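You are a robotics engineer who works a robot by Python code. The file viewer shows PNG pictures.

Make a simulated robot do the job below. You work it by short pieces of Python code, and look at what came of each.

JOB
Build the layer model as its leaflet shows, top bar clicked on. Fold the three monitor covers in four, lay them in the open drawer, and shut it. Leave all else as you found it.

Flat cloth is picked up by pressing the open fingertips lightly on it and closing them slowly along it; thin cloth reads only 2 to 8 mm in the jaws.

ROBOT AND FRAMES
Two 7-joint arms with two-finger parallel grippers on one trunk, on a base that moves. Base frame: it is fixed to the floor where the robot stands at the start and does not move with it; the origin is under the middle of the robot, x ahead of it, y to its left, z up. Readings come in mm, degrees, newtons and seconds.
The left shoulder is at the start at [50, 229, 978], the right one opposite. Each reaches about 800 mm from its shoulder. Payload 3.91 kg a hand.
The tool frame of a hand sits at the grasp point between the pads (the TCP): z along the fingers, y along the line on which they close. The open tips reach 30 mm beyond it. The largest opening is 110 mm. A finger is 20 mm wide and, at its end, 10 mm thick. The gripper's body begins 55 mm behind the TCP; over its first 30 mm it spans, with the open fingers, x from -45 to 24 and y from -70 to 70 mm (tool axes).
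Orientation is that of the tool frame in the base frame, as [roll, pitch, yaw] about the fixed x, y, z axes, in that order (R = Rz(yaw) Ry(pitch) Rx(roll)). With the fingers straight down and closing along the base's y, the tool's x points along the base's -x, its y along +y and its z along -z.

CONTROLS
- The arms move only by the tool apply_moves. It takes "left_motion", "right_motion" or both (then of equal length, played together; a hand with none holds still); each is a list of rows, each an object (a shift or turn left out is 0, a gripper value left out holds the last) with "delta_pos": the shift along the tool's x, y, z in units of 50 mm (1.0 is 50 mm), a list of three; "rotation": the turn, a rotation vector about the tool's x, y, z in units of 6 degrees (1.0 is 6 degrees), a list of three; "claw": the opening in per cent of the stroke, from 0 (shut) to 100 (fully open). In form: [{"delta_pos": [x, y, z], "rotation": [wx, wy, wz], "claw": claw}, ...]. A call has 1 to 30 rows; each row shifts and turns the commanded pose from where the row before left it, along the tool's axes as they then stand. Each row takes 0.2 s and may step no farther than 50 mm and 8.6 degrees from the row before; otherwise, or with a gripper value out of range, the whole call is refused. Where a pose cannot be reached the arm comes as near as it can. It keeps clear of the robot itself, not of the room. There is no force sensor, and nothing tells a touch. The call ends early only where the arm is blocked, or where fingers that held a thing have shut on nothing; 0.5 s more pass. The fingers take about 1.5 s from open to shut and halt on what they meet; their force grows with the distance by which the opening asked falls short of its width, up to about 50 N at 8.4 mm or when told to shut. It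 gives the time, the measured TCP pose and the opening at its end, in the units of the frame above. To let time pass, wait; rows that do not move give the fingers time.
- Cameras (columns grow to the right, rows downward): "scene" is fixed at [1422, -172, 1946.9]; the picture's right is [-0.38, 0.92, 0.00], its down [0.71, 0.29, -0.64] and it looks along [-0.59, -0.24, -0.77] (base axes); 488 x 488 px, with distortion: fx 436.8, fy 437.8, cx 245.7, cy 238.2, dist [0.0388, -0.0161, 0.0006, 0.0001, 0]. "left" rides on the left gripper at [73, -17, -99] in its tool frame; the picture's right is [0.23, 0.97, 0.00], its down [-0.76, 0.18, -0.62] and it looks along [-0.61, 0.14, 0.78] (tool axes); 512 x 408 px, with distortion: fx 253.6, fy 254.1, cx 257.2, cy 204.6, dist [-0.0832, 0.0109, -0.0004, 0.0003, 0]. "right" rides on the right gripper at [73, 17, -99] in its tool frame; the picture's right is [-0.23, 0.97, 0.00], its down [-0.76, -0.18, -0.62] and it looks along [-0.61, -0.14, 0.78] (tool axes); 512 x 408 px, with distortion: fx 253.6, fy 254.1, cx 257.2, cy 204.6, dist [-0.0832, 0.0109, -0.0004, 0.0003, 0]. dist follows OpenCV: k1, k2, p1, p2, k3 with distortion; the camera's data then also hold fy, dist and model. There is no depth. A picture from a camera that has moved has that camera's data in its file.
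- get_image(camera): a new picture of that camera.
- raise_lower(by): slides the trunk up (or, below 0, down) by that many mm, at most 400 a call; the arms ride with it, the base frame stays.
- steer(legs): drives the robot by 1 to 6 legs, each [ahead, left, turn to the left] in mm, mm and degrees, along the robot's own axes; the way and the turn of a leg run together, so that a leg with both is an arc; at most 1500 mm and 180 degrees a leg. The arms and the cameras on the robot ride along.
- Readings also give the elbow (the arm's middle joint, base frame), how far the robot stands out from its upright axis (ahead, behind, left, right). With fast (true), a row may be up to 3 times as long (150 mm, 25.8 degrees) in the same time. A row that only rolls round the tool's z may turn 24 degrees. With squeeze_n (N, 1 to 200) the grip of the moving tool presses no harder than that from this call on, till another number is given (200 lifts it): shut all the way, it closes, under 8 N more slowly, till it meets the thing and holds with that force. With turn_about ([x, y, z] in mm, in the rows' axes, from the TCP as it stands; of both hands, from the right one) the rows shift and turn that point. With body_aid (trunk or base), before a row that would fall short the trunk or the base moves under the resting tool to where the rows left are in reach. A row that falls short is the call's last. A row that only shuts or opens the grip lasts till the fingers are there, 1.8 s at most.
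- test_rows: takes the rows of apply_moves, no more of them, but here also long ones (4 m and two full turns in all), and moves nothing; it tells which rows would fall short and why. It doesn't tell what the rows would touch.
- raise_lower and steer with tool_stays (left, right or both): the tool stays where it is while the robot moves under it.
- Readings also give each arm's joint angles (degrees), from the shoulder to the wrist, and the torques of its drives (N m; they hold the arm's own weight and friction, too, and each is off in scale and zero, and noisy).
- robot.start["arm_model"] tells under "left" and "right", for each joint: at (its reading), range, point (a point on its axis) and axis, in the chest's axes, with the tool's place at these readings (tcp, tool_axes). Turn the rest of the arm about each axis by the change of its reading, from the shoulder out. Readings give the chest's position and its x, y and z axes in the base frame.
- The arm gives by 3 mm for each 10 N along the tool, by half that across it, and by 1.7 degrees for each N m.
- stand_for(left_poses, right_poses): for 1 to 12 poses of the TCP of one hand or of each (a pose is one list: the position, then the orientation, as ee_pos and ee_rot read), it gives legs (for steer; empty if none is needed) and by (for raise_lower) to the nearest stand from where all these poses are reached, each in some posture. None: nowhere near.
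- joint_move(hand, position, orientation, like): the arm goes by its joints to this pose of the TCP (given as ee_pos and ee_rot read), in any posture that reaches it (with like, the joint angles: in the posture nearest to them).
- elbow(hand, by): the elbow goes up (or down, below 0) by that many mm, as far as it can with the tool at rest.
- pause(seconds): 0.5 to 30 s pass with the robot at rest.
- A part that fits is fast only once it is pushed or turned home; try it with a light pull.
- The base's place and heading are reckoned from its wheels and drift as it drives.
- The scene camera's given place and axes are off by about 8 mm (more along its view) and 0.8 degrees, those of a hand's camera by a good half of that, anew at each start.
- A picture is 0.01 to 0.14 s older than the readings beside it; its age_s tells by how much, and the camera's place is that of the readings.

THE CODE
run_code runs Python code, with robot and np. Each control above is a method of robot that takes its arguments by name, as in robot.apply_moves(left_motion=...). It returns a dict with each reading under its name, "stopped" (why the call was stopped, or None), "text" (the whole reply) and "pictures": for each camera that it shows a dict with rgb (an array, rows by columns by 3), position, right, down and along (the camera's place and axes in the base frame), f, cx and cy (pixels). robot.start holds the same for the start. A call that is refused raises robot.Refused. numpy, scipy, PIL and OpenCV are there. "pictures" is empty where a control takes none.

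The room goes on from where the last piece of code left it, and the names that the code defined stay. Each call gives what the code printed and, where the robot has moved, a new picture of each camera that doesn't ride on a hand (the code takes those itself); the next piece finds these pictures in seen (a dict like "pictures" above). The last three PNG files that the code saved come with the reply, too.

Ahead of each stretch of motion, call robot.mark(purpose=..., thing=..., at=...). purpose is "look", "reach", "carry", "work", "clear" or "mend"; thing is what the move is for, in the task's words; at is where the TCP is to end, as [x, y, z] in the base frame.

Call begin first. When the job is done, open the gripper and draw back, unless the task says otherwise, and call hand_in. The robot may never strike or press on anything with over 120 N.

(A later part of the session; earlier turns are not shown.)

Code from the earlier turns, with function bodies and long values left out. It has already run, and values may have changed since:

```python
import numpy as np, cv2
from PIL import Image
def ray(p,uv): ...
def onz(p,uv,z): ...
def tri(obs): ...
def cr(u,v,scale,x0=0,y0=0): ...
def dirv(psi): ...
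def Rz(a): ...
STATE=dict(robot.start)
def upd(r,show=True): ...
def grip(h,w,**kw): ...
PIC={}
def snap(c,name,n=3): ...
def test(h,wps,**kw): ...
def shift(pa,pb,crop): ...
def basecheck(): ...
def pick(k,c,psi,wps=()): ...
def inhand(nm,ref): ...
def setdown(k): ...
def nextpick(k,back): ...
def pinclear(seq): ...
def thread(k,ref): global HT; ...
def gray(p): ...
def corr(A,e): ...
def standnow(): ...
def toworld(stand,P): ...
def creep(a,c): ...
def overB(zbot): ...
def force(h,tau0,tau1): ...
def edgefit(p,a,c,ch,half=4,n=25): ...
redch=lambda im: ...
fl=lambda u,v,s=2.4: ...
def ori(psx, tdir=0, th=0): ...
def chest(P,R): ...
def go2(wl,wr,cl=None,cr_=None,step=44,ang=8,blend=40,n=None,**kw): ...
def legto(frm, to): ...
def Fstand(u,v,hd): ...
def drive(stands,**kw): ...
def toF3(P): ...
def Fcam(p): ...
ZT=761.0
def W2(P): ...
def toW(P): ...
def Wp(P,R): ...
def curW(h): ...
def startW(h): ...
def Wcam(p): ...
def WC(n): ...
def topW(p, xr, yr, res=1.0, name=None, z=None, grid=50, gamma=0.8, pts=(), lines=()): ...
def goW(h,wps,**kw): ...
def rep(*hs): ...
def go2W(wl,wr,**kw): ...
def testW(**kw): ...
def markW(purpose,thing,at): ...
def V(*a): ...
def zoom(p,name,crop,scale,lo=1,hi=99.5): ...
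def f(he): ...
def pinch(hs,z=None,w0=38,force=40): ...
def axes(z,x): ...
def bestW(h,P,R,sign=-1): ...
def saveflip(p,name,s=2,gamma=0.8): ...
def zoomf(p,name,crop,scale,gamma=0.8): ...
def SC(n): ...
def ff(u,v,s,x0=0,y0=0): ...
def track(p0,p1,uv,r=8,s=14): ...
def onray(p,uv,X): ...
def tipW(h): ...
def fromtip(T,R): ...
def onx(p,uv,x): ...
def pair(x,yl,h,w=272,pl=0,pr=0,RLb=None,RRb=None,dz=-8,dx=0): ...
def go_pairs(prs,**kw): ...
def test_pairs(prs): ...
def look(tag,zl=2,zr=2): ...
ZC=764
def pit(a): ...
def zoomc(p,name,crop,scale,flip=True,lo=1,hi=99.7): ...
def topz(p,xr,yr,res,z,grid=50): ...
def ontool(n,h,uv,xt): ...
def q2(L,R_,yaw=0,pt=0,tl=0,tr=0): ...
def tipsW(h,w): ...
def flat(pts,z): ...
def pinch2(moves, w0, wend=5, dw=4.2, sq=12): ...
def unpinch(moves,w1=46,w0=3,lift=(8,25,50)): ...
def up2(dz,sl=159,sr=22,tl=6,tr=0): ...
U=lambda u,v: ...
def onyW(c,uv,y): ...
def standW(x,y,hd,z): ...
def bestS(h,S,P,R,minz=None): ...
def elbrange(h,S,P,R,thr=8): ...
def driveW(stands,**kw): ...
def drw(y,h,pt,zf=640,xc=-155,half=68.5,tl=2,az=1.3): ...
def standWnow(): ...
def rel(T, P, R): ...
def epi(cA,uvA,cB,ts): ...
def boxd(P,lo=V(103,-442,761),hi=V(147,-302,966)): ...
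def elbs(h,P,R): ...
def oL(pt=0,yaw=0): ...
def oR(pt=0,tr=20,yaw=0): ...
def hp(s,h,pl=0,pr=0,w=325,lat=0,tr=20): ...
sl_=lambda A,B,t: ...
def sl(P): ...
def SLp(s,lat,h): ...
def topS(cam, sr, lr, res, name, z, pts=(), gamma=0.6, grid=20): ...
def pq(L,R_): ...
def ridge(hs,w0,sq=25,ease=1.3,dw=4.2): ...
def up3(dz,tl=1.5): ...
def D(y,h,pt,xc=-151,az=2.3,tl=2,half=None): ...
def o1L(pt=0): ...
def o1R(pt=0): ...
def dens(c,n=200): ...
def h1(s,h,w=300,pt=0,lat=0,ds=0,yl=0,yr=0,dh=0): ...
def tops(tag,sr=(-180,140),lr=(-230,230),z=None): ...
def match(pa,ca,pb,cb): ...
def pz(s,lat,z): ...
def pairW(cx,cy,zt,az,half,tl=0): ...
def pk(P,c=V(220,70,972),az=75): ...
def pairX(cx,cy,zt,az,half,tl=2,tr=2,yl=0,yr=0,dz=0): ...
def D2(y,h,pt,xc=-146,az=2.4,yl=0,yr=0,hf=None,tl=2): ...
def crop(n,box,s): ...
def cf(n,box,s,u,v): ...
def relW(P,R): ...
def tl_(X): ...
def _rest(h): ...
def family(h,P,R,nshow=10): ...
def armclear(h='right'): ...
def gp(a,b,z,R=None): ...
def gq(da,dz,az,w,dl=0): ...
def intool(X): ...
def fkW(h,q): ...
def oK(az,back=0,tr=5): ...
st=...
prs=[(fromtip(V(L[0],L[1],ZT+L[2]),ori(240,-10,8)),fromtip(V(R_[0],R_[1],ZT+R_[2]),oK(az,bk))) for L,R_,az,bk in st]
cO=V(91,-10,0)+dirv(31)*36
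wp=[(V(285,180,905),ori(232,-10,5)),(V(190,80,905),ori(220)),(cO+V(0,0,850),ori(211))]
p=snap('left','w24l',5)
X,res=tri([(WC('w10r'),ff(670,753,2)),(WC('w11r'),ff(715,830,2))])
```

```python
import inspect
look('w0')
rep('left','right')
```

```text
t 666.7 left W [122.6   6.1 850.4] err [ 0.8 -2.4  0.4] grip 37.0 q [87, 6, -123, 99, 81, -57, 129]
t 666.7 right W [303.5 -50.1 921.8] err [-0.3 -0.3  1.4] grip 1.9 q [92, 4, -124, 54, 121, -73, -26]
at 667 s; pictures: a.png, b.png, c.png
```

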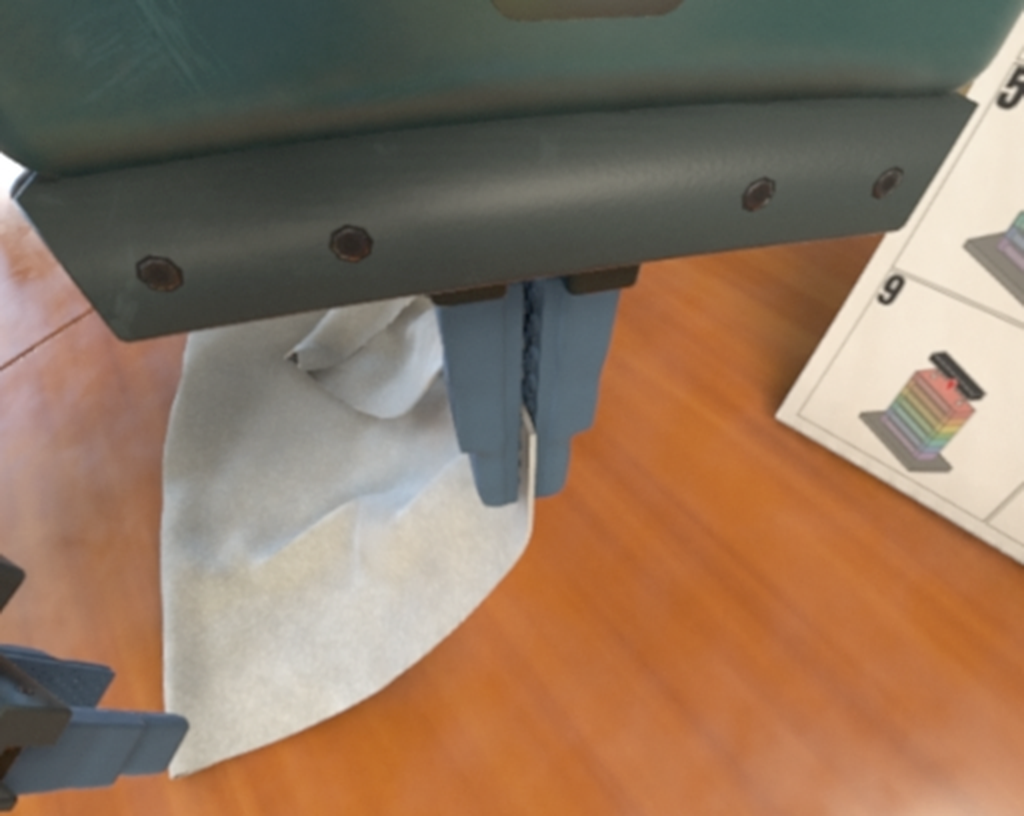

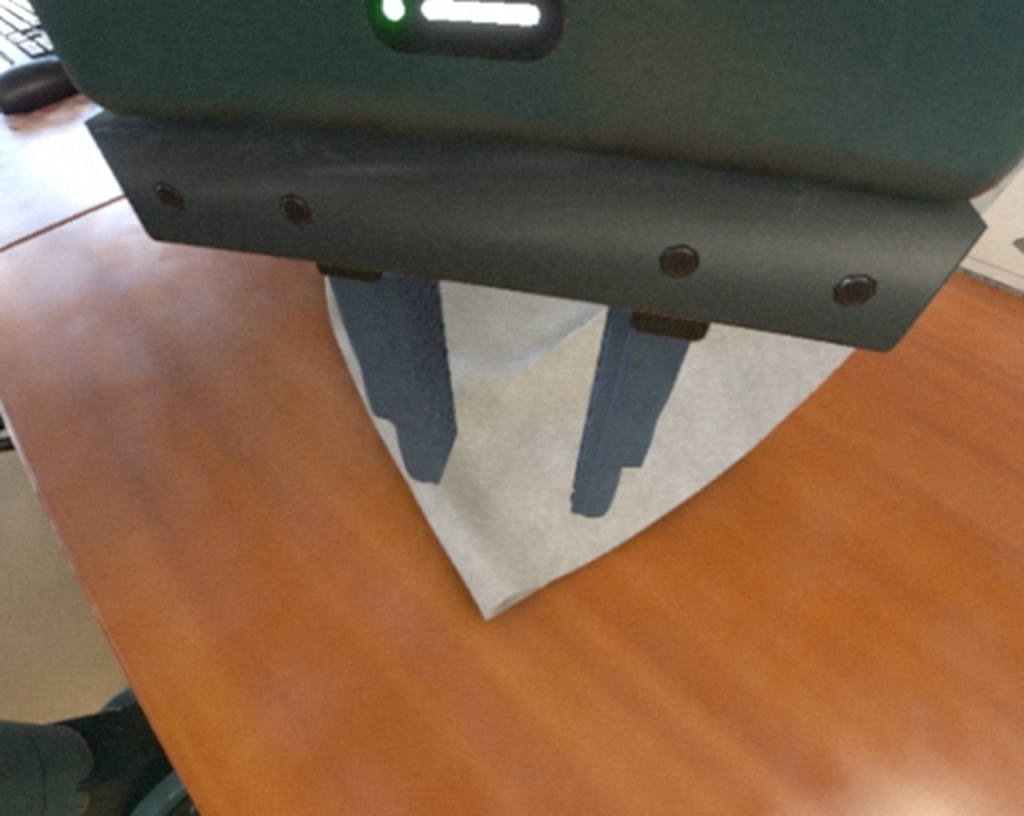

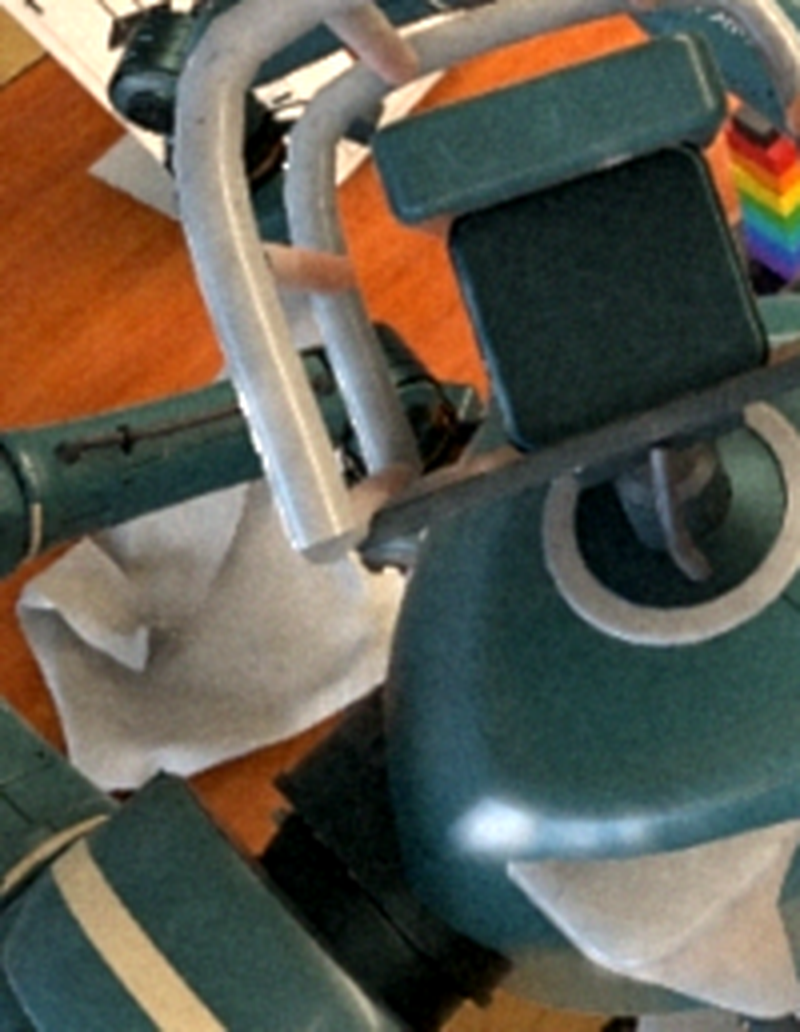

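```python
p=snap('left','w1l',6)
a=p['rgb'][::-1,::-1][200:330,170:340].astype(float)
l,h=np.percentile(a,20),np.percentile(a,99.9)
a=np.clip((a-l)/(h-l),0,1)
Image.fromarray((a*255).astype(np.uint8)).resize((170*6,130*6),Image.LANCZOS).save('a.png')
pr=snap('right','w1r',6)
topW(WC('w1r'),(40,420),(-120,340),0.5,'b.png',z=ZC,gamma=1.0)
ps=snap('scene','w1s',4)
Image.fromarray(ps['rgb']).resize((976,976),Image.LANCZOS).save('c.png')
```

```text
at 667 s; pictures: a.png, b.png, c.png
```

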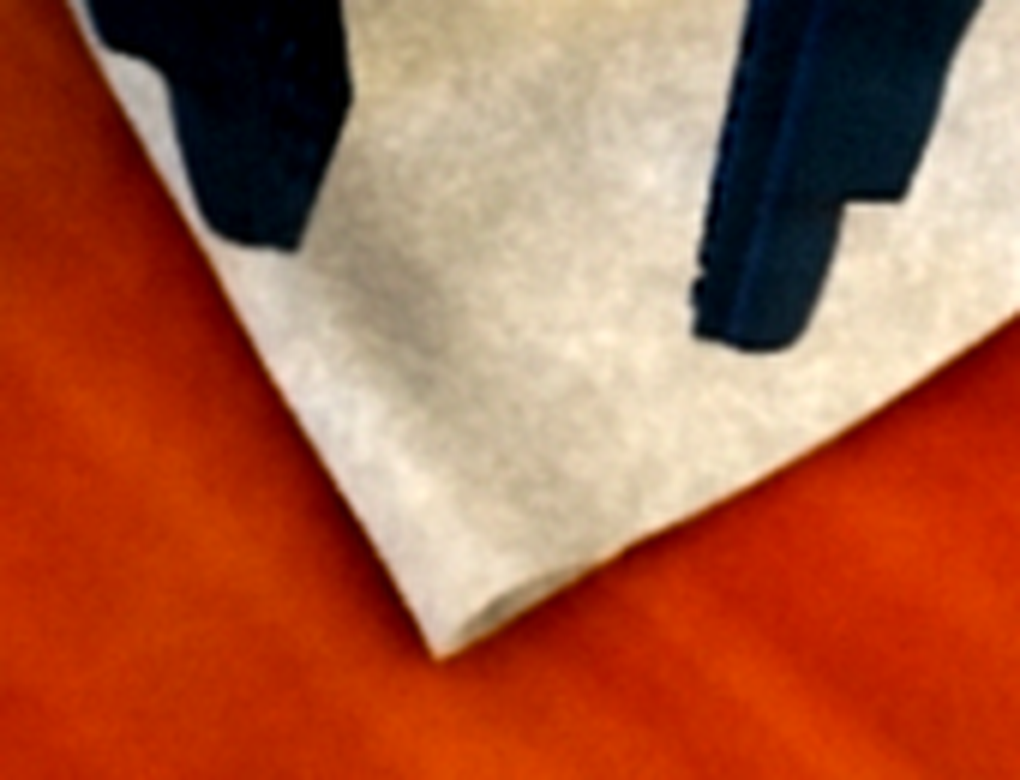

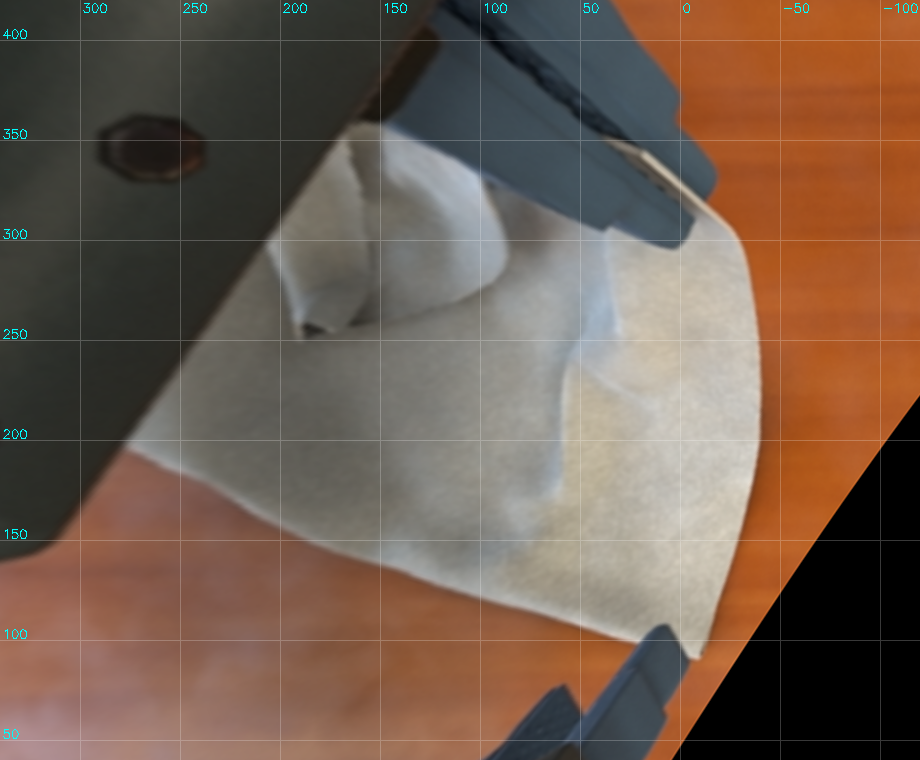

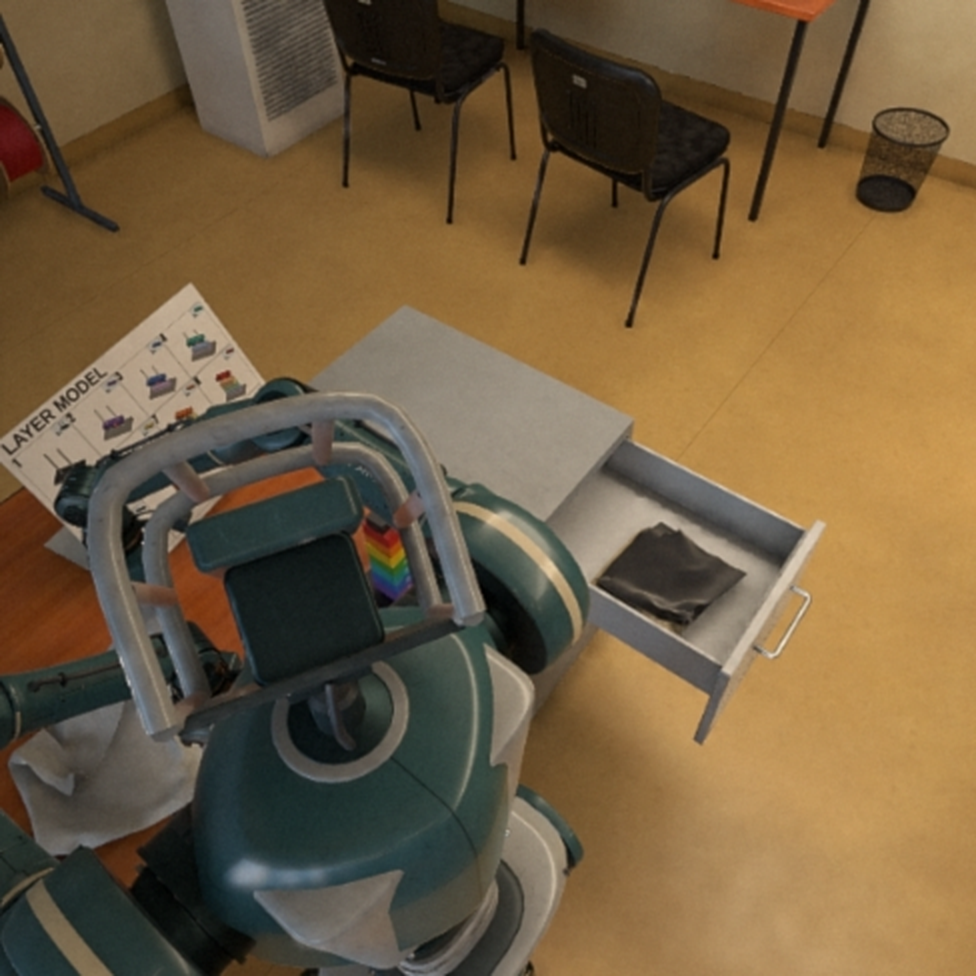

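```python
for h in ('left','right'):
    am=robot.start['arm_model'][h]
    print(h,[j['range'] for j in (am['joints'] if 'joints' in am else [])] or am.keys())
print(STATE['chest position'], standWnow())
for P,R in [(V(290,-70,1250),ori(-65)),(V(300,-60,1240),ori(-60)),(V(280,-40,1230),ori(-50))]:
    print('R',P,bestW('right',P,R))
for az in (115,130,145):
  for th in (60,75):
    for d in (250,80):
        P=V(290,-70,950)+dirv(az)*d
        print('L',az,th,d,P.round(),bestW('left',P,ori(az,az-180,th)),bestW('left',P,ori(az,az-180,th),sign=1))
```

```text
left dict_keys(['at', 'range', 'point', 'axis', 'slides', 'tcp', 'tool_axes'])
right dict_keys(['at', 'range', 'point', 'axis', 'slides', 'tcp', 'tool_axes'])
[1243.0, -333.1, 1231.1] (np.float64(-228.0703146010446), np.float64(22.1301287555943), np.float64(-1.8495849940424307))
R [ 290.  -70. 1250.] (24, [130, 11, -121, 64, 134, -91, -74])
R [ 300.  -60. 1240.] (24, [128, 8, -121, 61, 134, -91, -79])
R [ 280.  -40. 1230.] (27, [129, 9, -119, 67, 133, -88, -84])
L 115 60 250 [184. 157. 950.] (25, [-3, 20, 1, 119, 68, -74, -49]) (25, [-3, 20, 1, 119, -112, 74, 131])
L 115 60 80 [256.   3. 950.] (42, [30, 27, -47, 102, 59, -45, -20]) (28, [17, 10, -25, 102, -129, 63, 144])
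L 115 75 250 [184. 157. 950.] (31, [-8, 28, -3, 113, 90, -56, -64]) (31, [-8, 28, -3, 113, -90, 56, 116])
L 115 75 80 [256.   3. 950.] (45, [28, 31, -51, 99, 79, -24, -40]) (45, [57, 39, -90, 99, 100, 1, -40])
L 130 60 250 [129. 122. 950.] (9, [-19, 2, 0, 135, 44, -71, -43]) (9, [-19, 2, 0, 135, -136, 71, 137])
L 130 60 80 [239.  -9. 950.] (33, [22, 22, -46, 111, 27, -49, 6]) (11, [9, 4, -27, 111, -153, 59, 161])
L 130 75 250 [129. 122. 950.] (14, [-25, 3, 3, 130, 64, -56, -60]) (14, [-25, 3, 3, 130, -116, 56, 120])
L 130 75 80 [239.  -9. 950.] (36, [20, 27, -51, 108, 19, -24, 14]) (24, [77, 31, -121, 108, 140, 39, -60])
L 145 60 250 [ 85.  73. 950.] (2, [-28, 13, -27, 142, 3, -52, -5]) (2, [12, 47, -68, 142, 162, 59, -125])
L 145 60 80 [224. -24. 950.] (30, [20, 16, -52, 114, 0, -58, 30]) (-15, [99, 8, -139, 114, 179, 58, -51])
L 145 75 250 [ 85.  73. 950.] (8, [-32, 21, -28, 136, -3, -24, 4]) (8, [-23, 33, -38, 136, 154, 28, -144])
L 145 75 80 [224. -24. 950.] (33, [21, 23, -61, 111, -22, -40, 53]) (12, [53, 29, -97, 111, 152, 54, -89])
at 667 s; pictures: none, as the robot has not moved
```

```python
print(robot.start['arm_model']['left']['range']); print(robot.start['arm_model']['right']['range'])
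for ps in (211,180,150,115,90,45,0,-45,-65,-90,-120):
    print(ps,bestW('left',V(200,200,900),ori(ps)),bestW('left',V(200,200,900),ori(ps),sign=1))
```

```text
[[-66.0, 170.0], [-23.0, 147.0], [-147.0, 147.0], [2.0, 144.0], [-164.0, 164.0], [-115.0, 115.0], [-172.0, 172.0]]
[[-66.0, 170.0], [-23.0, 147.0], [-147.0, 147.0], [2.0, 144.0], [-164.0, 164.0], [-115.0, 115.0], [-172.0, 172.0]]
211 (38, [75, 46, -97, 106, 75, -76, 95]) (38, [75, 46, -97, 106, -105, 76, -85])
180 (38, [75, 46, -97, 106, 75, -76, 64]) (38, [75, 46, -97, 106, -105, 76, -116])
150 (38, [75, 46, -97, 106, 75, -76, 34]) (29, [91, 43, -118, 106, -97, 64, -143])
115 (38, [75, 46, -97, 106, 75, -76, -1]) (9, [34, 35, -43, 106, -131, 106, 163])
90 (38, [75, 46, -97, 106, 75, -76, -26]) (23, [52, 44, -68, 106, -117, 92, 148])
45 (38, [75, 46, -97, 106, 75, -76, -71]) (38, [75, 46, -97, 106, -105, 76, 109])
0 (38, [75, 46, -97, 106, 75, -76, -116]) (38, [75, 46, -97, 106, -105, 76, 64])
-45 (15, [101, 37, -132, 106, 89, -54, -157]) (38, [75, 46, -97, 106, -105, 76, 19])
-65 (9, [34, 35, -43, 106, 49, -106, 163]) (38, [75, 46, -97, 106, -105, 76, -1])
-90 (23, [52, 44, -68, 106, 63, -92, 148]) (38, [75, 46, -97, 106, -105, 76, -26])
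-120 (38, [75, 46, -97, 106, 75, -76, 124]) (38, [75, 46, -97, 106, -105, 76, -56])
at 667 s; pictures: none, as the robot has not moved
```

```python
PL=V(290,-70,958)+dirv(120)*245
markW('mend','white monitor cover: lift so the tucked hem drops out, reach for its next corner',PL)
wr=[(V(297,-55,1040),oK(-10,6,3)),(V(290,-70,1250),ori(-62))]
wl=[(V(100,75,925),ori(170,-40,25)),(PL,ori(120,-60,70))]
print(testW(left=wl,right=wr))
go2W(wl,wr,cl=50,step=32,ang=7,blend=60)
r=robot.pause(seconds=0.8); upd(r,False)
print(armclear())
pl=snap('left','w2l',3); pr=snap('right','w2r',3); ps=snap('scene','w2s',2)
Image.fromarray(pl['rgb']).resize((1024,816),Image.LANCZOS).save('a.png'); saveflip(pr,'b.png',2); zoom(ps,'c.png',(0,180,220,440),4)
```

```text
every row is in reach
t 671.1 left W [167.9 141.  957.4] err [ 0.4 -1.2 -0.6] grip 50.0 q [37, 68, -76, 122, -51, 0, 105]
t 671.1 right W [ 288.3  -70.3 1250.9] err [-1.7 -0.3  0.9] grip 1.9 q [123, 14, -108, 66, 122, -96, -71]
(array([  71., -274., 1399.]), 390)
at 674 s; pictures: scene, a.png, b.png, c.png
```

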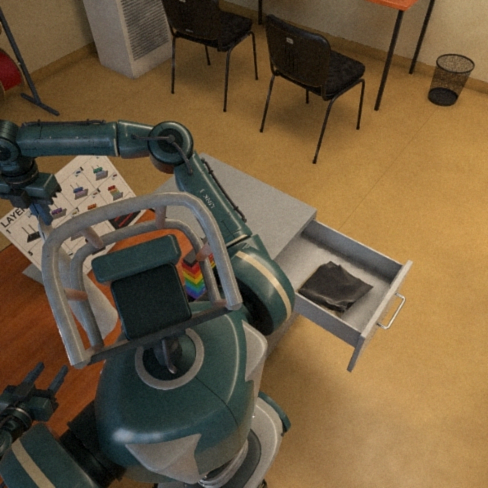

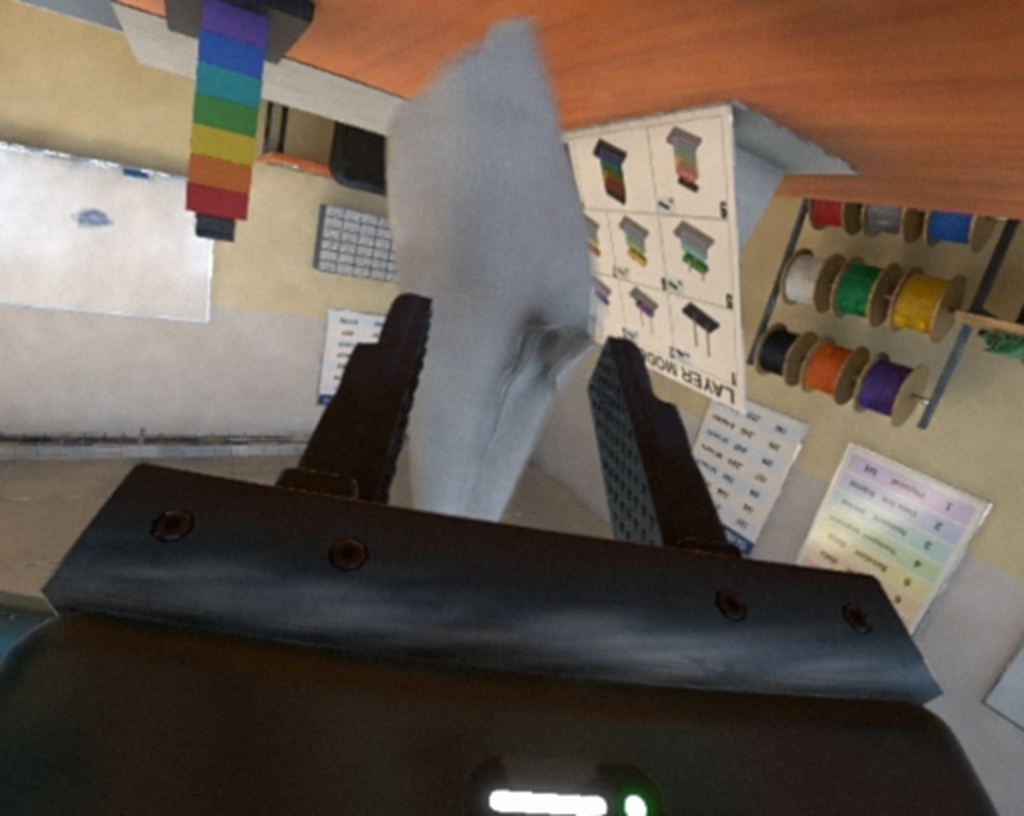

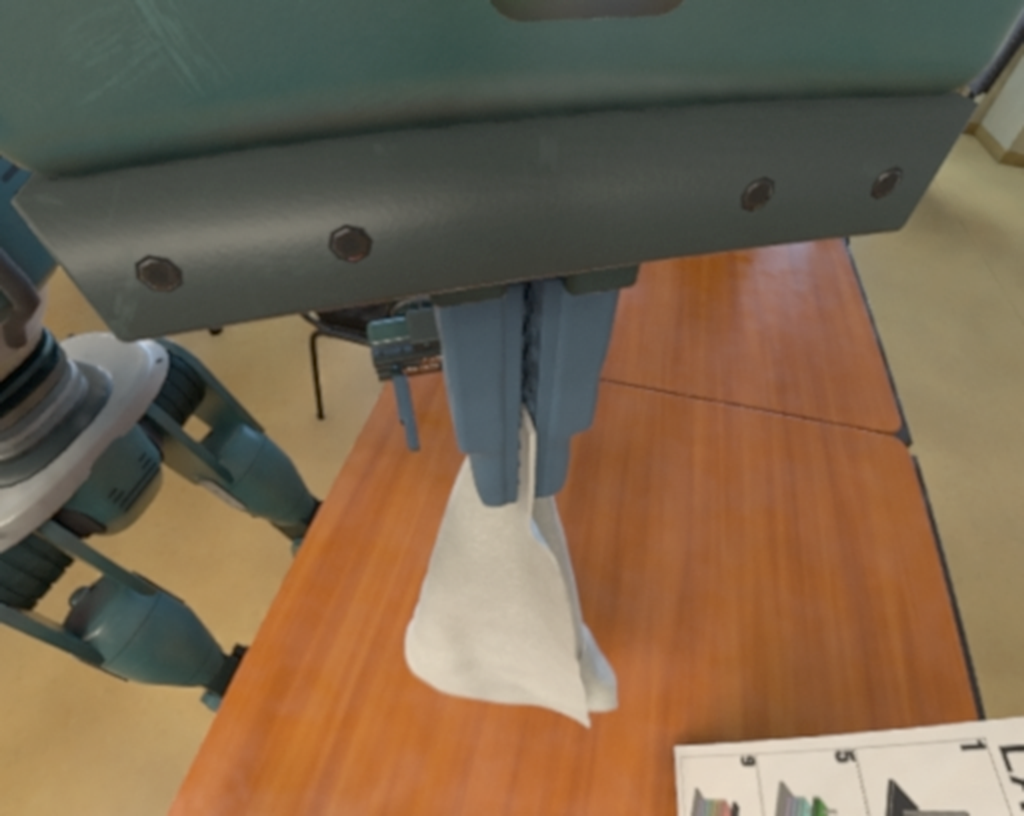

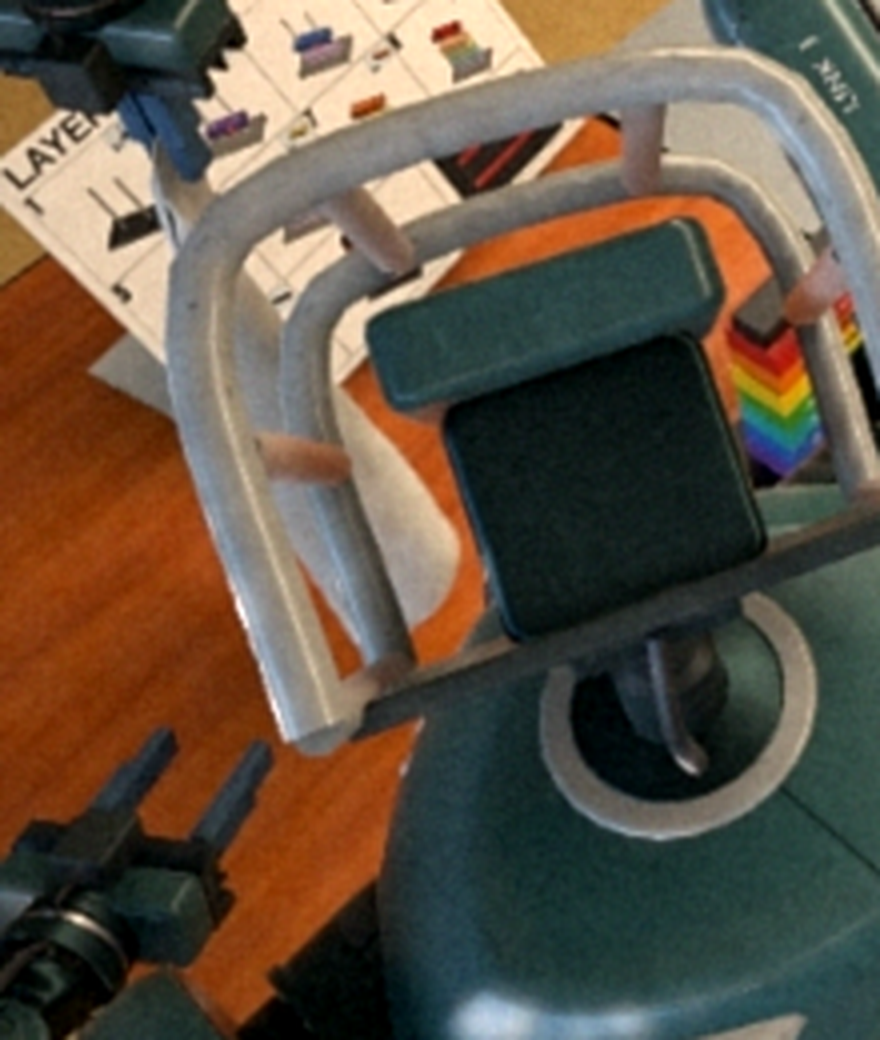

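```python
pl=snap('left','w3l',5); pr=snap('right','w3r',5); ps=snap('scene','w3s',3)
def zs(p,name,crop,scale,flip=True,lo=2,hi=99.5,g=1):
    a=p['rgb'][::-1,::-1] if flip else p['rgb']
    a=a[crop[1]:crop[3],crop[0]:crop[2]].astype(float); l,h=np.percentile(a,lo),np.percentile(a,hi)
    a=np.clip((a-l)/(h-l),0,1)**g; Image.fromarray((a*255).astype(np.uint8)).resize((int(a.shape[1]*scale),int(a.shape[0]*scale)),Image.LANCZOS).save(name)
zs(pl,'a.png',(170,130,350,408),4,hi=90); zs(pr,'b.png',(180,200,340,390),5); zs(pl,'c.png',(190,190,290,280),10,hi=85,lo=15)
```

```text
at 675 s; pictures: a.png, b.png, c.png
```

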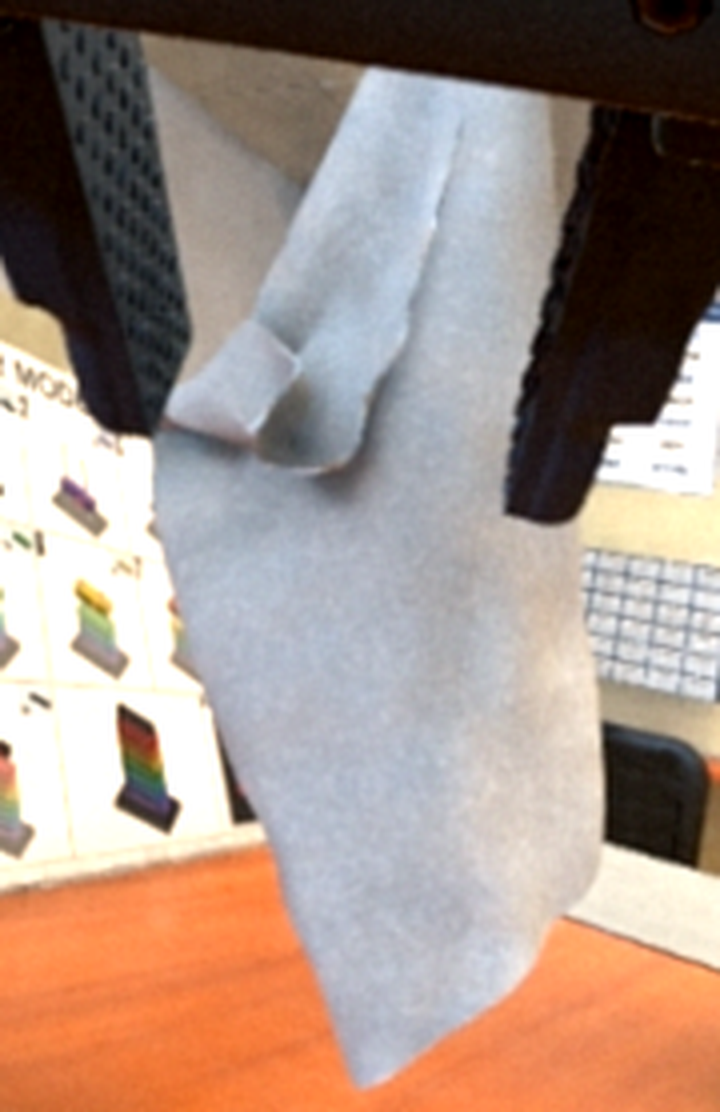

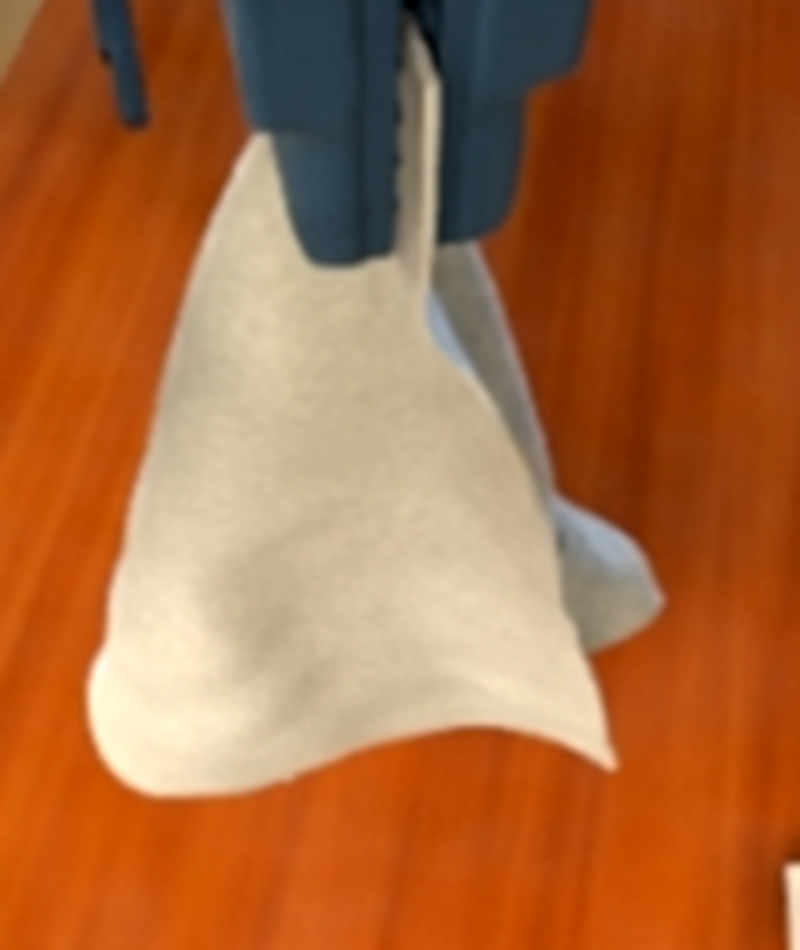

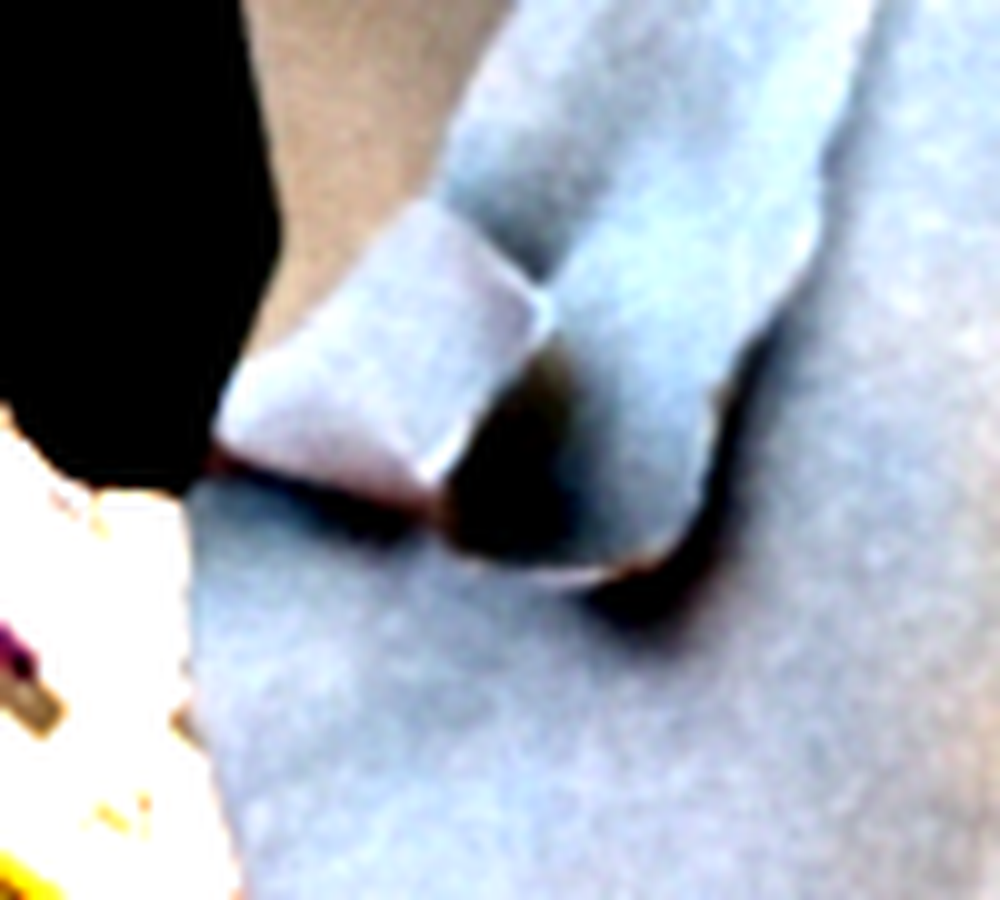

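```python
L=WC('w3l'); Rr_=WC('w3r')
fl=lambda u,v: np.array(ff(u,v,4,170,130)); fr_=lambda u,v: np.array(ff(u,v,5,180,200))
for nm,a,b in [('outer',(160,425),(662,600)),('Kp?',(365,1085),(662,600)),('Kp2',(365,1085),(292,778)),('bulge',(600,870),(95,720))]:
    X,res=tri([(L,fl(*a)),(Rr_,fr_(*b))]); print(nm,X.round(),res)
for z in (880,900,920,940): print('O',z,onz(Rr_,fr_(615,770),z).round())
print(L['position'],Rr_['position'])
for nm,a in [('tipA',(300,368)),('tipB',(255,320)),('c',(258,440)),('cupbottom',(320,470)),('edge',(405,335)),('outer',(160,425))]:
    d=ray(L,fl(*a)); print(nm,[(np.array(L['position'])+d/np.linalg.norm(d)*t).round() for t in (290,320,350)])
Image.fromarray(PIC['w3s']['rgb'][200:400,0:150]).resize((750,1000),Image.LANCZOS).save('c.png')
```

```text
outer [366. -32. 973.] [array([-3.6, -2.3]), array([-3.4,  2.9])]
Kp? [316. -25. 816.] [array([54.7, 35.3]), array([37.2, -8.4])]
Kp2 [261. -84. 786.] [array([-3.5, -0.8]), array([-2.2,  0.6])]
bulge [200. -93. 867.] [array([-5.3, -0.3]), array([-3.6,  0.2])]
O 880 [367. -68. 880.]
O 900 [365. -71. 900.]
O 920 [362. -74. 920.]
O 940 [359. -78. 940.]
[ 93.7 235.9 919.2] [ 306.2 -144.9 1348. ]
tipA [array([273.,  18., 986.]), array([292.,  -5., 993.]), array([310., -27., 999.])]
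tipB [array([283.,  30., 996.]), array([ 303.,    9., 1004.]), array([ 322.,  -12., 1011.])]
c [array([281.,  19., 964.]), array([300.,  -3., 968.]), array([320., -26., 973.])]
cupbottom [array([267.,   7., 959.]), array([285., -17., 964.]), array([302., -41., 968.])]
edge [array([ 249.,    5., 1001.]), array([ 265.,  -19., 1009.]), array([ 281.,  -43., 1018.])]
outer [array([301.,  38., 961.]), array([323.,  17., 966.]), array([344.,  -3., 970.])]
at 675 s; pictures: c.png
```

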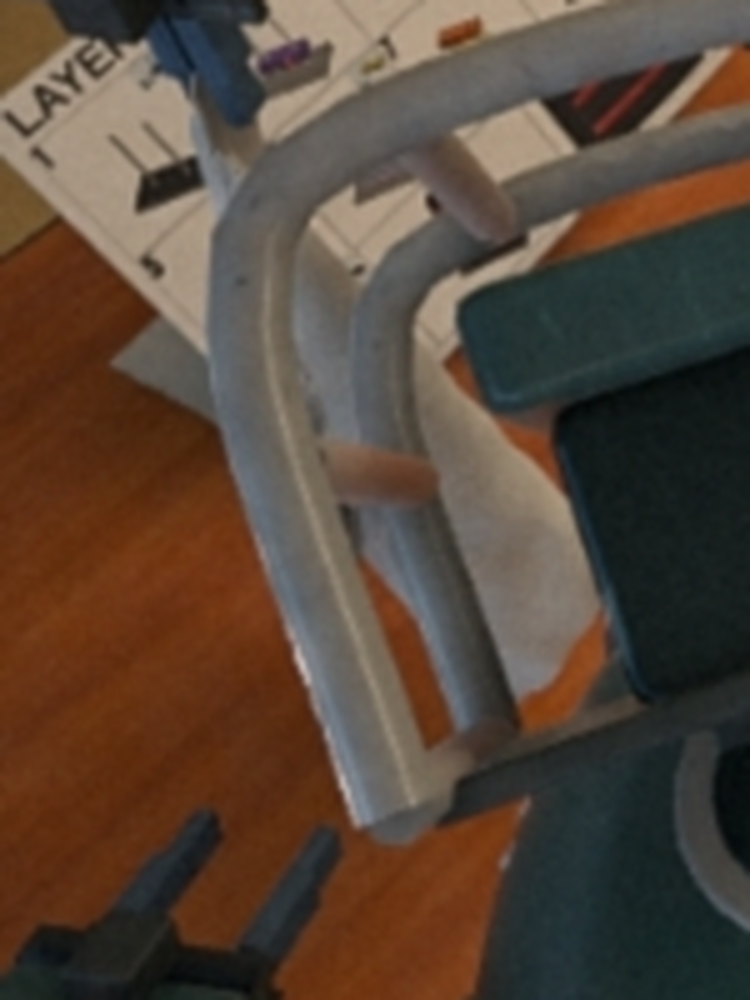

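```python
Cc=V(335,-32,982); RL=ori(122,-58,60)
PL=Cc-RL[:,2]*105
markW('reach','white monitor cover: cuffed corner',PL)
print(PL,bestW('left',PL,RL))
goW('left',[(PL,RL)],claw=45,step=36)
pl=snap('left','w4l',5); pr=snap('right','w4r',5)
zs(pl,'a.png',(150,110,370,330),4.5,hi=92); zs(pr,'b.png',(180,200,360,390),5)
```

```text
[ 286.8   45.1 1034.5] (36, [25, 13, -21, 108, 50, -70, -23])
t 676.9 left W [ 286.8   44.  1033.9] err [-0.  -1.2 -0.6] grip 45.1 q [104, 37, -129, 108, -11, -9, 108]
at 677 s; pictures: scene, a.png, b.png
```

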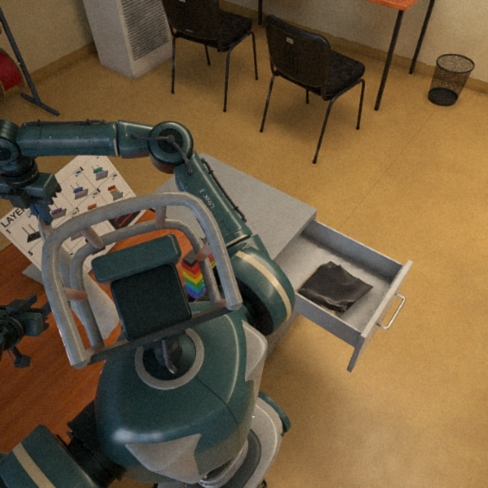

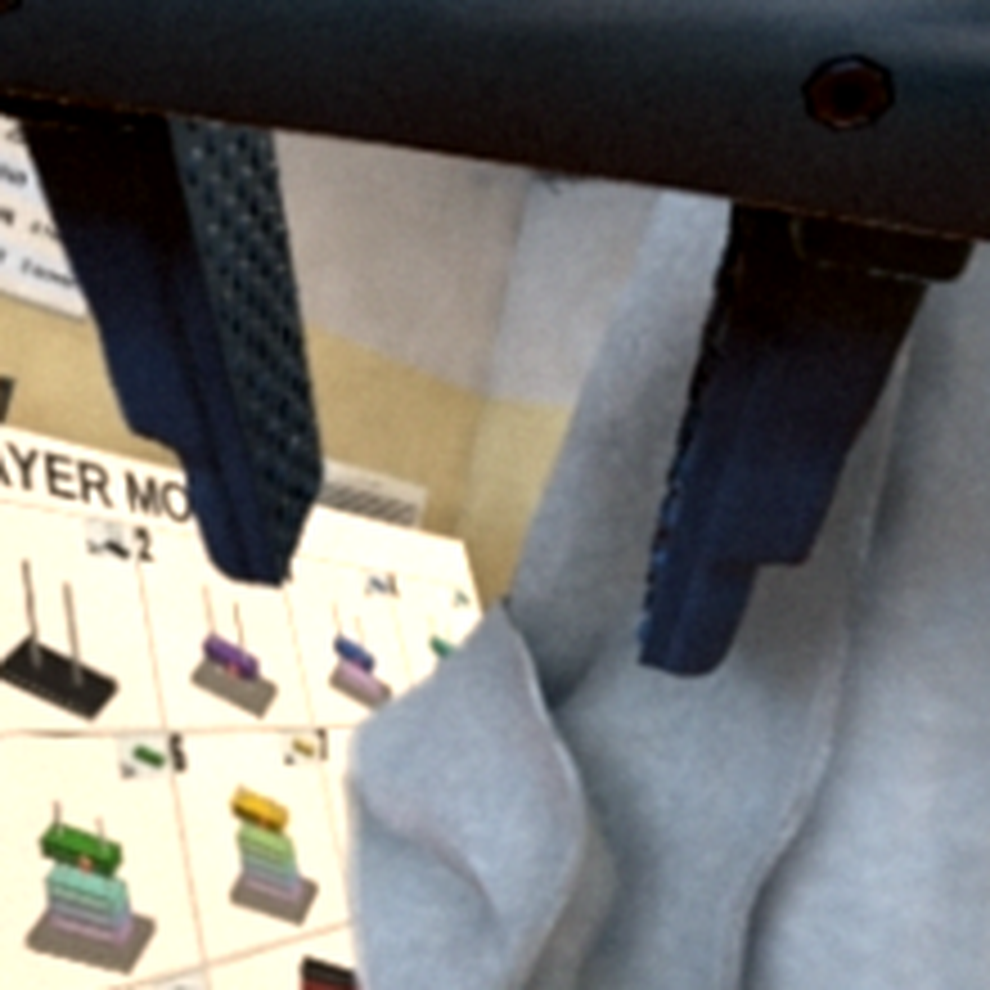

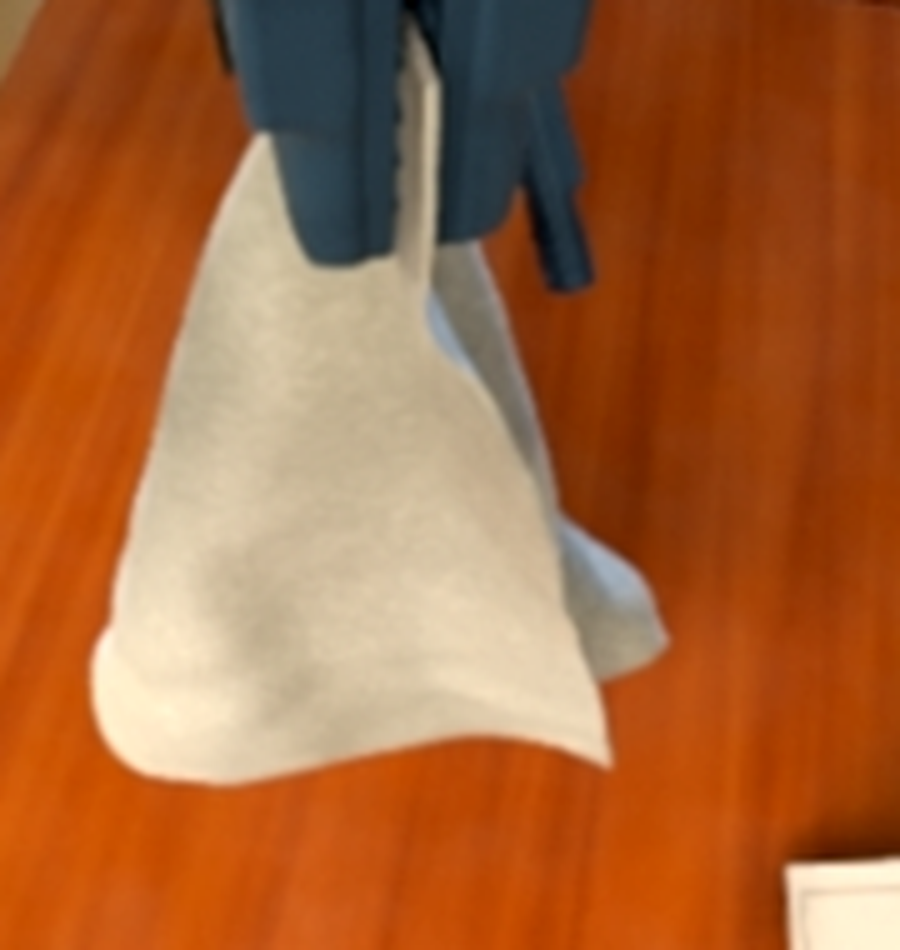

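```python
zs(PIC['w4l'],'a.png',(190,200,370,408),5,hi=80,lo=10)
pl=snap('left','w5l',5); zs(pl,'b.png',(190,200,370,408),5,hi=80,lo=10); saveflip(pl,'c.png',2)
```

```text
at 677 s; pictures: a.png, b.png, c.png
```

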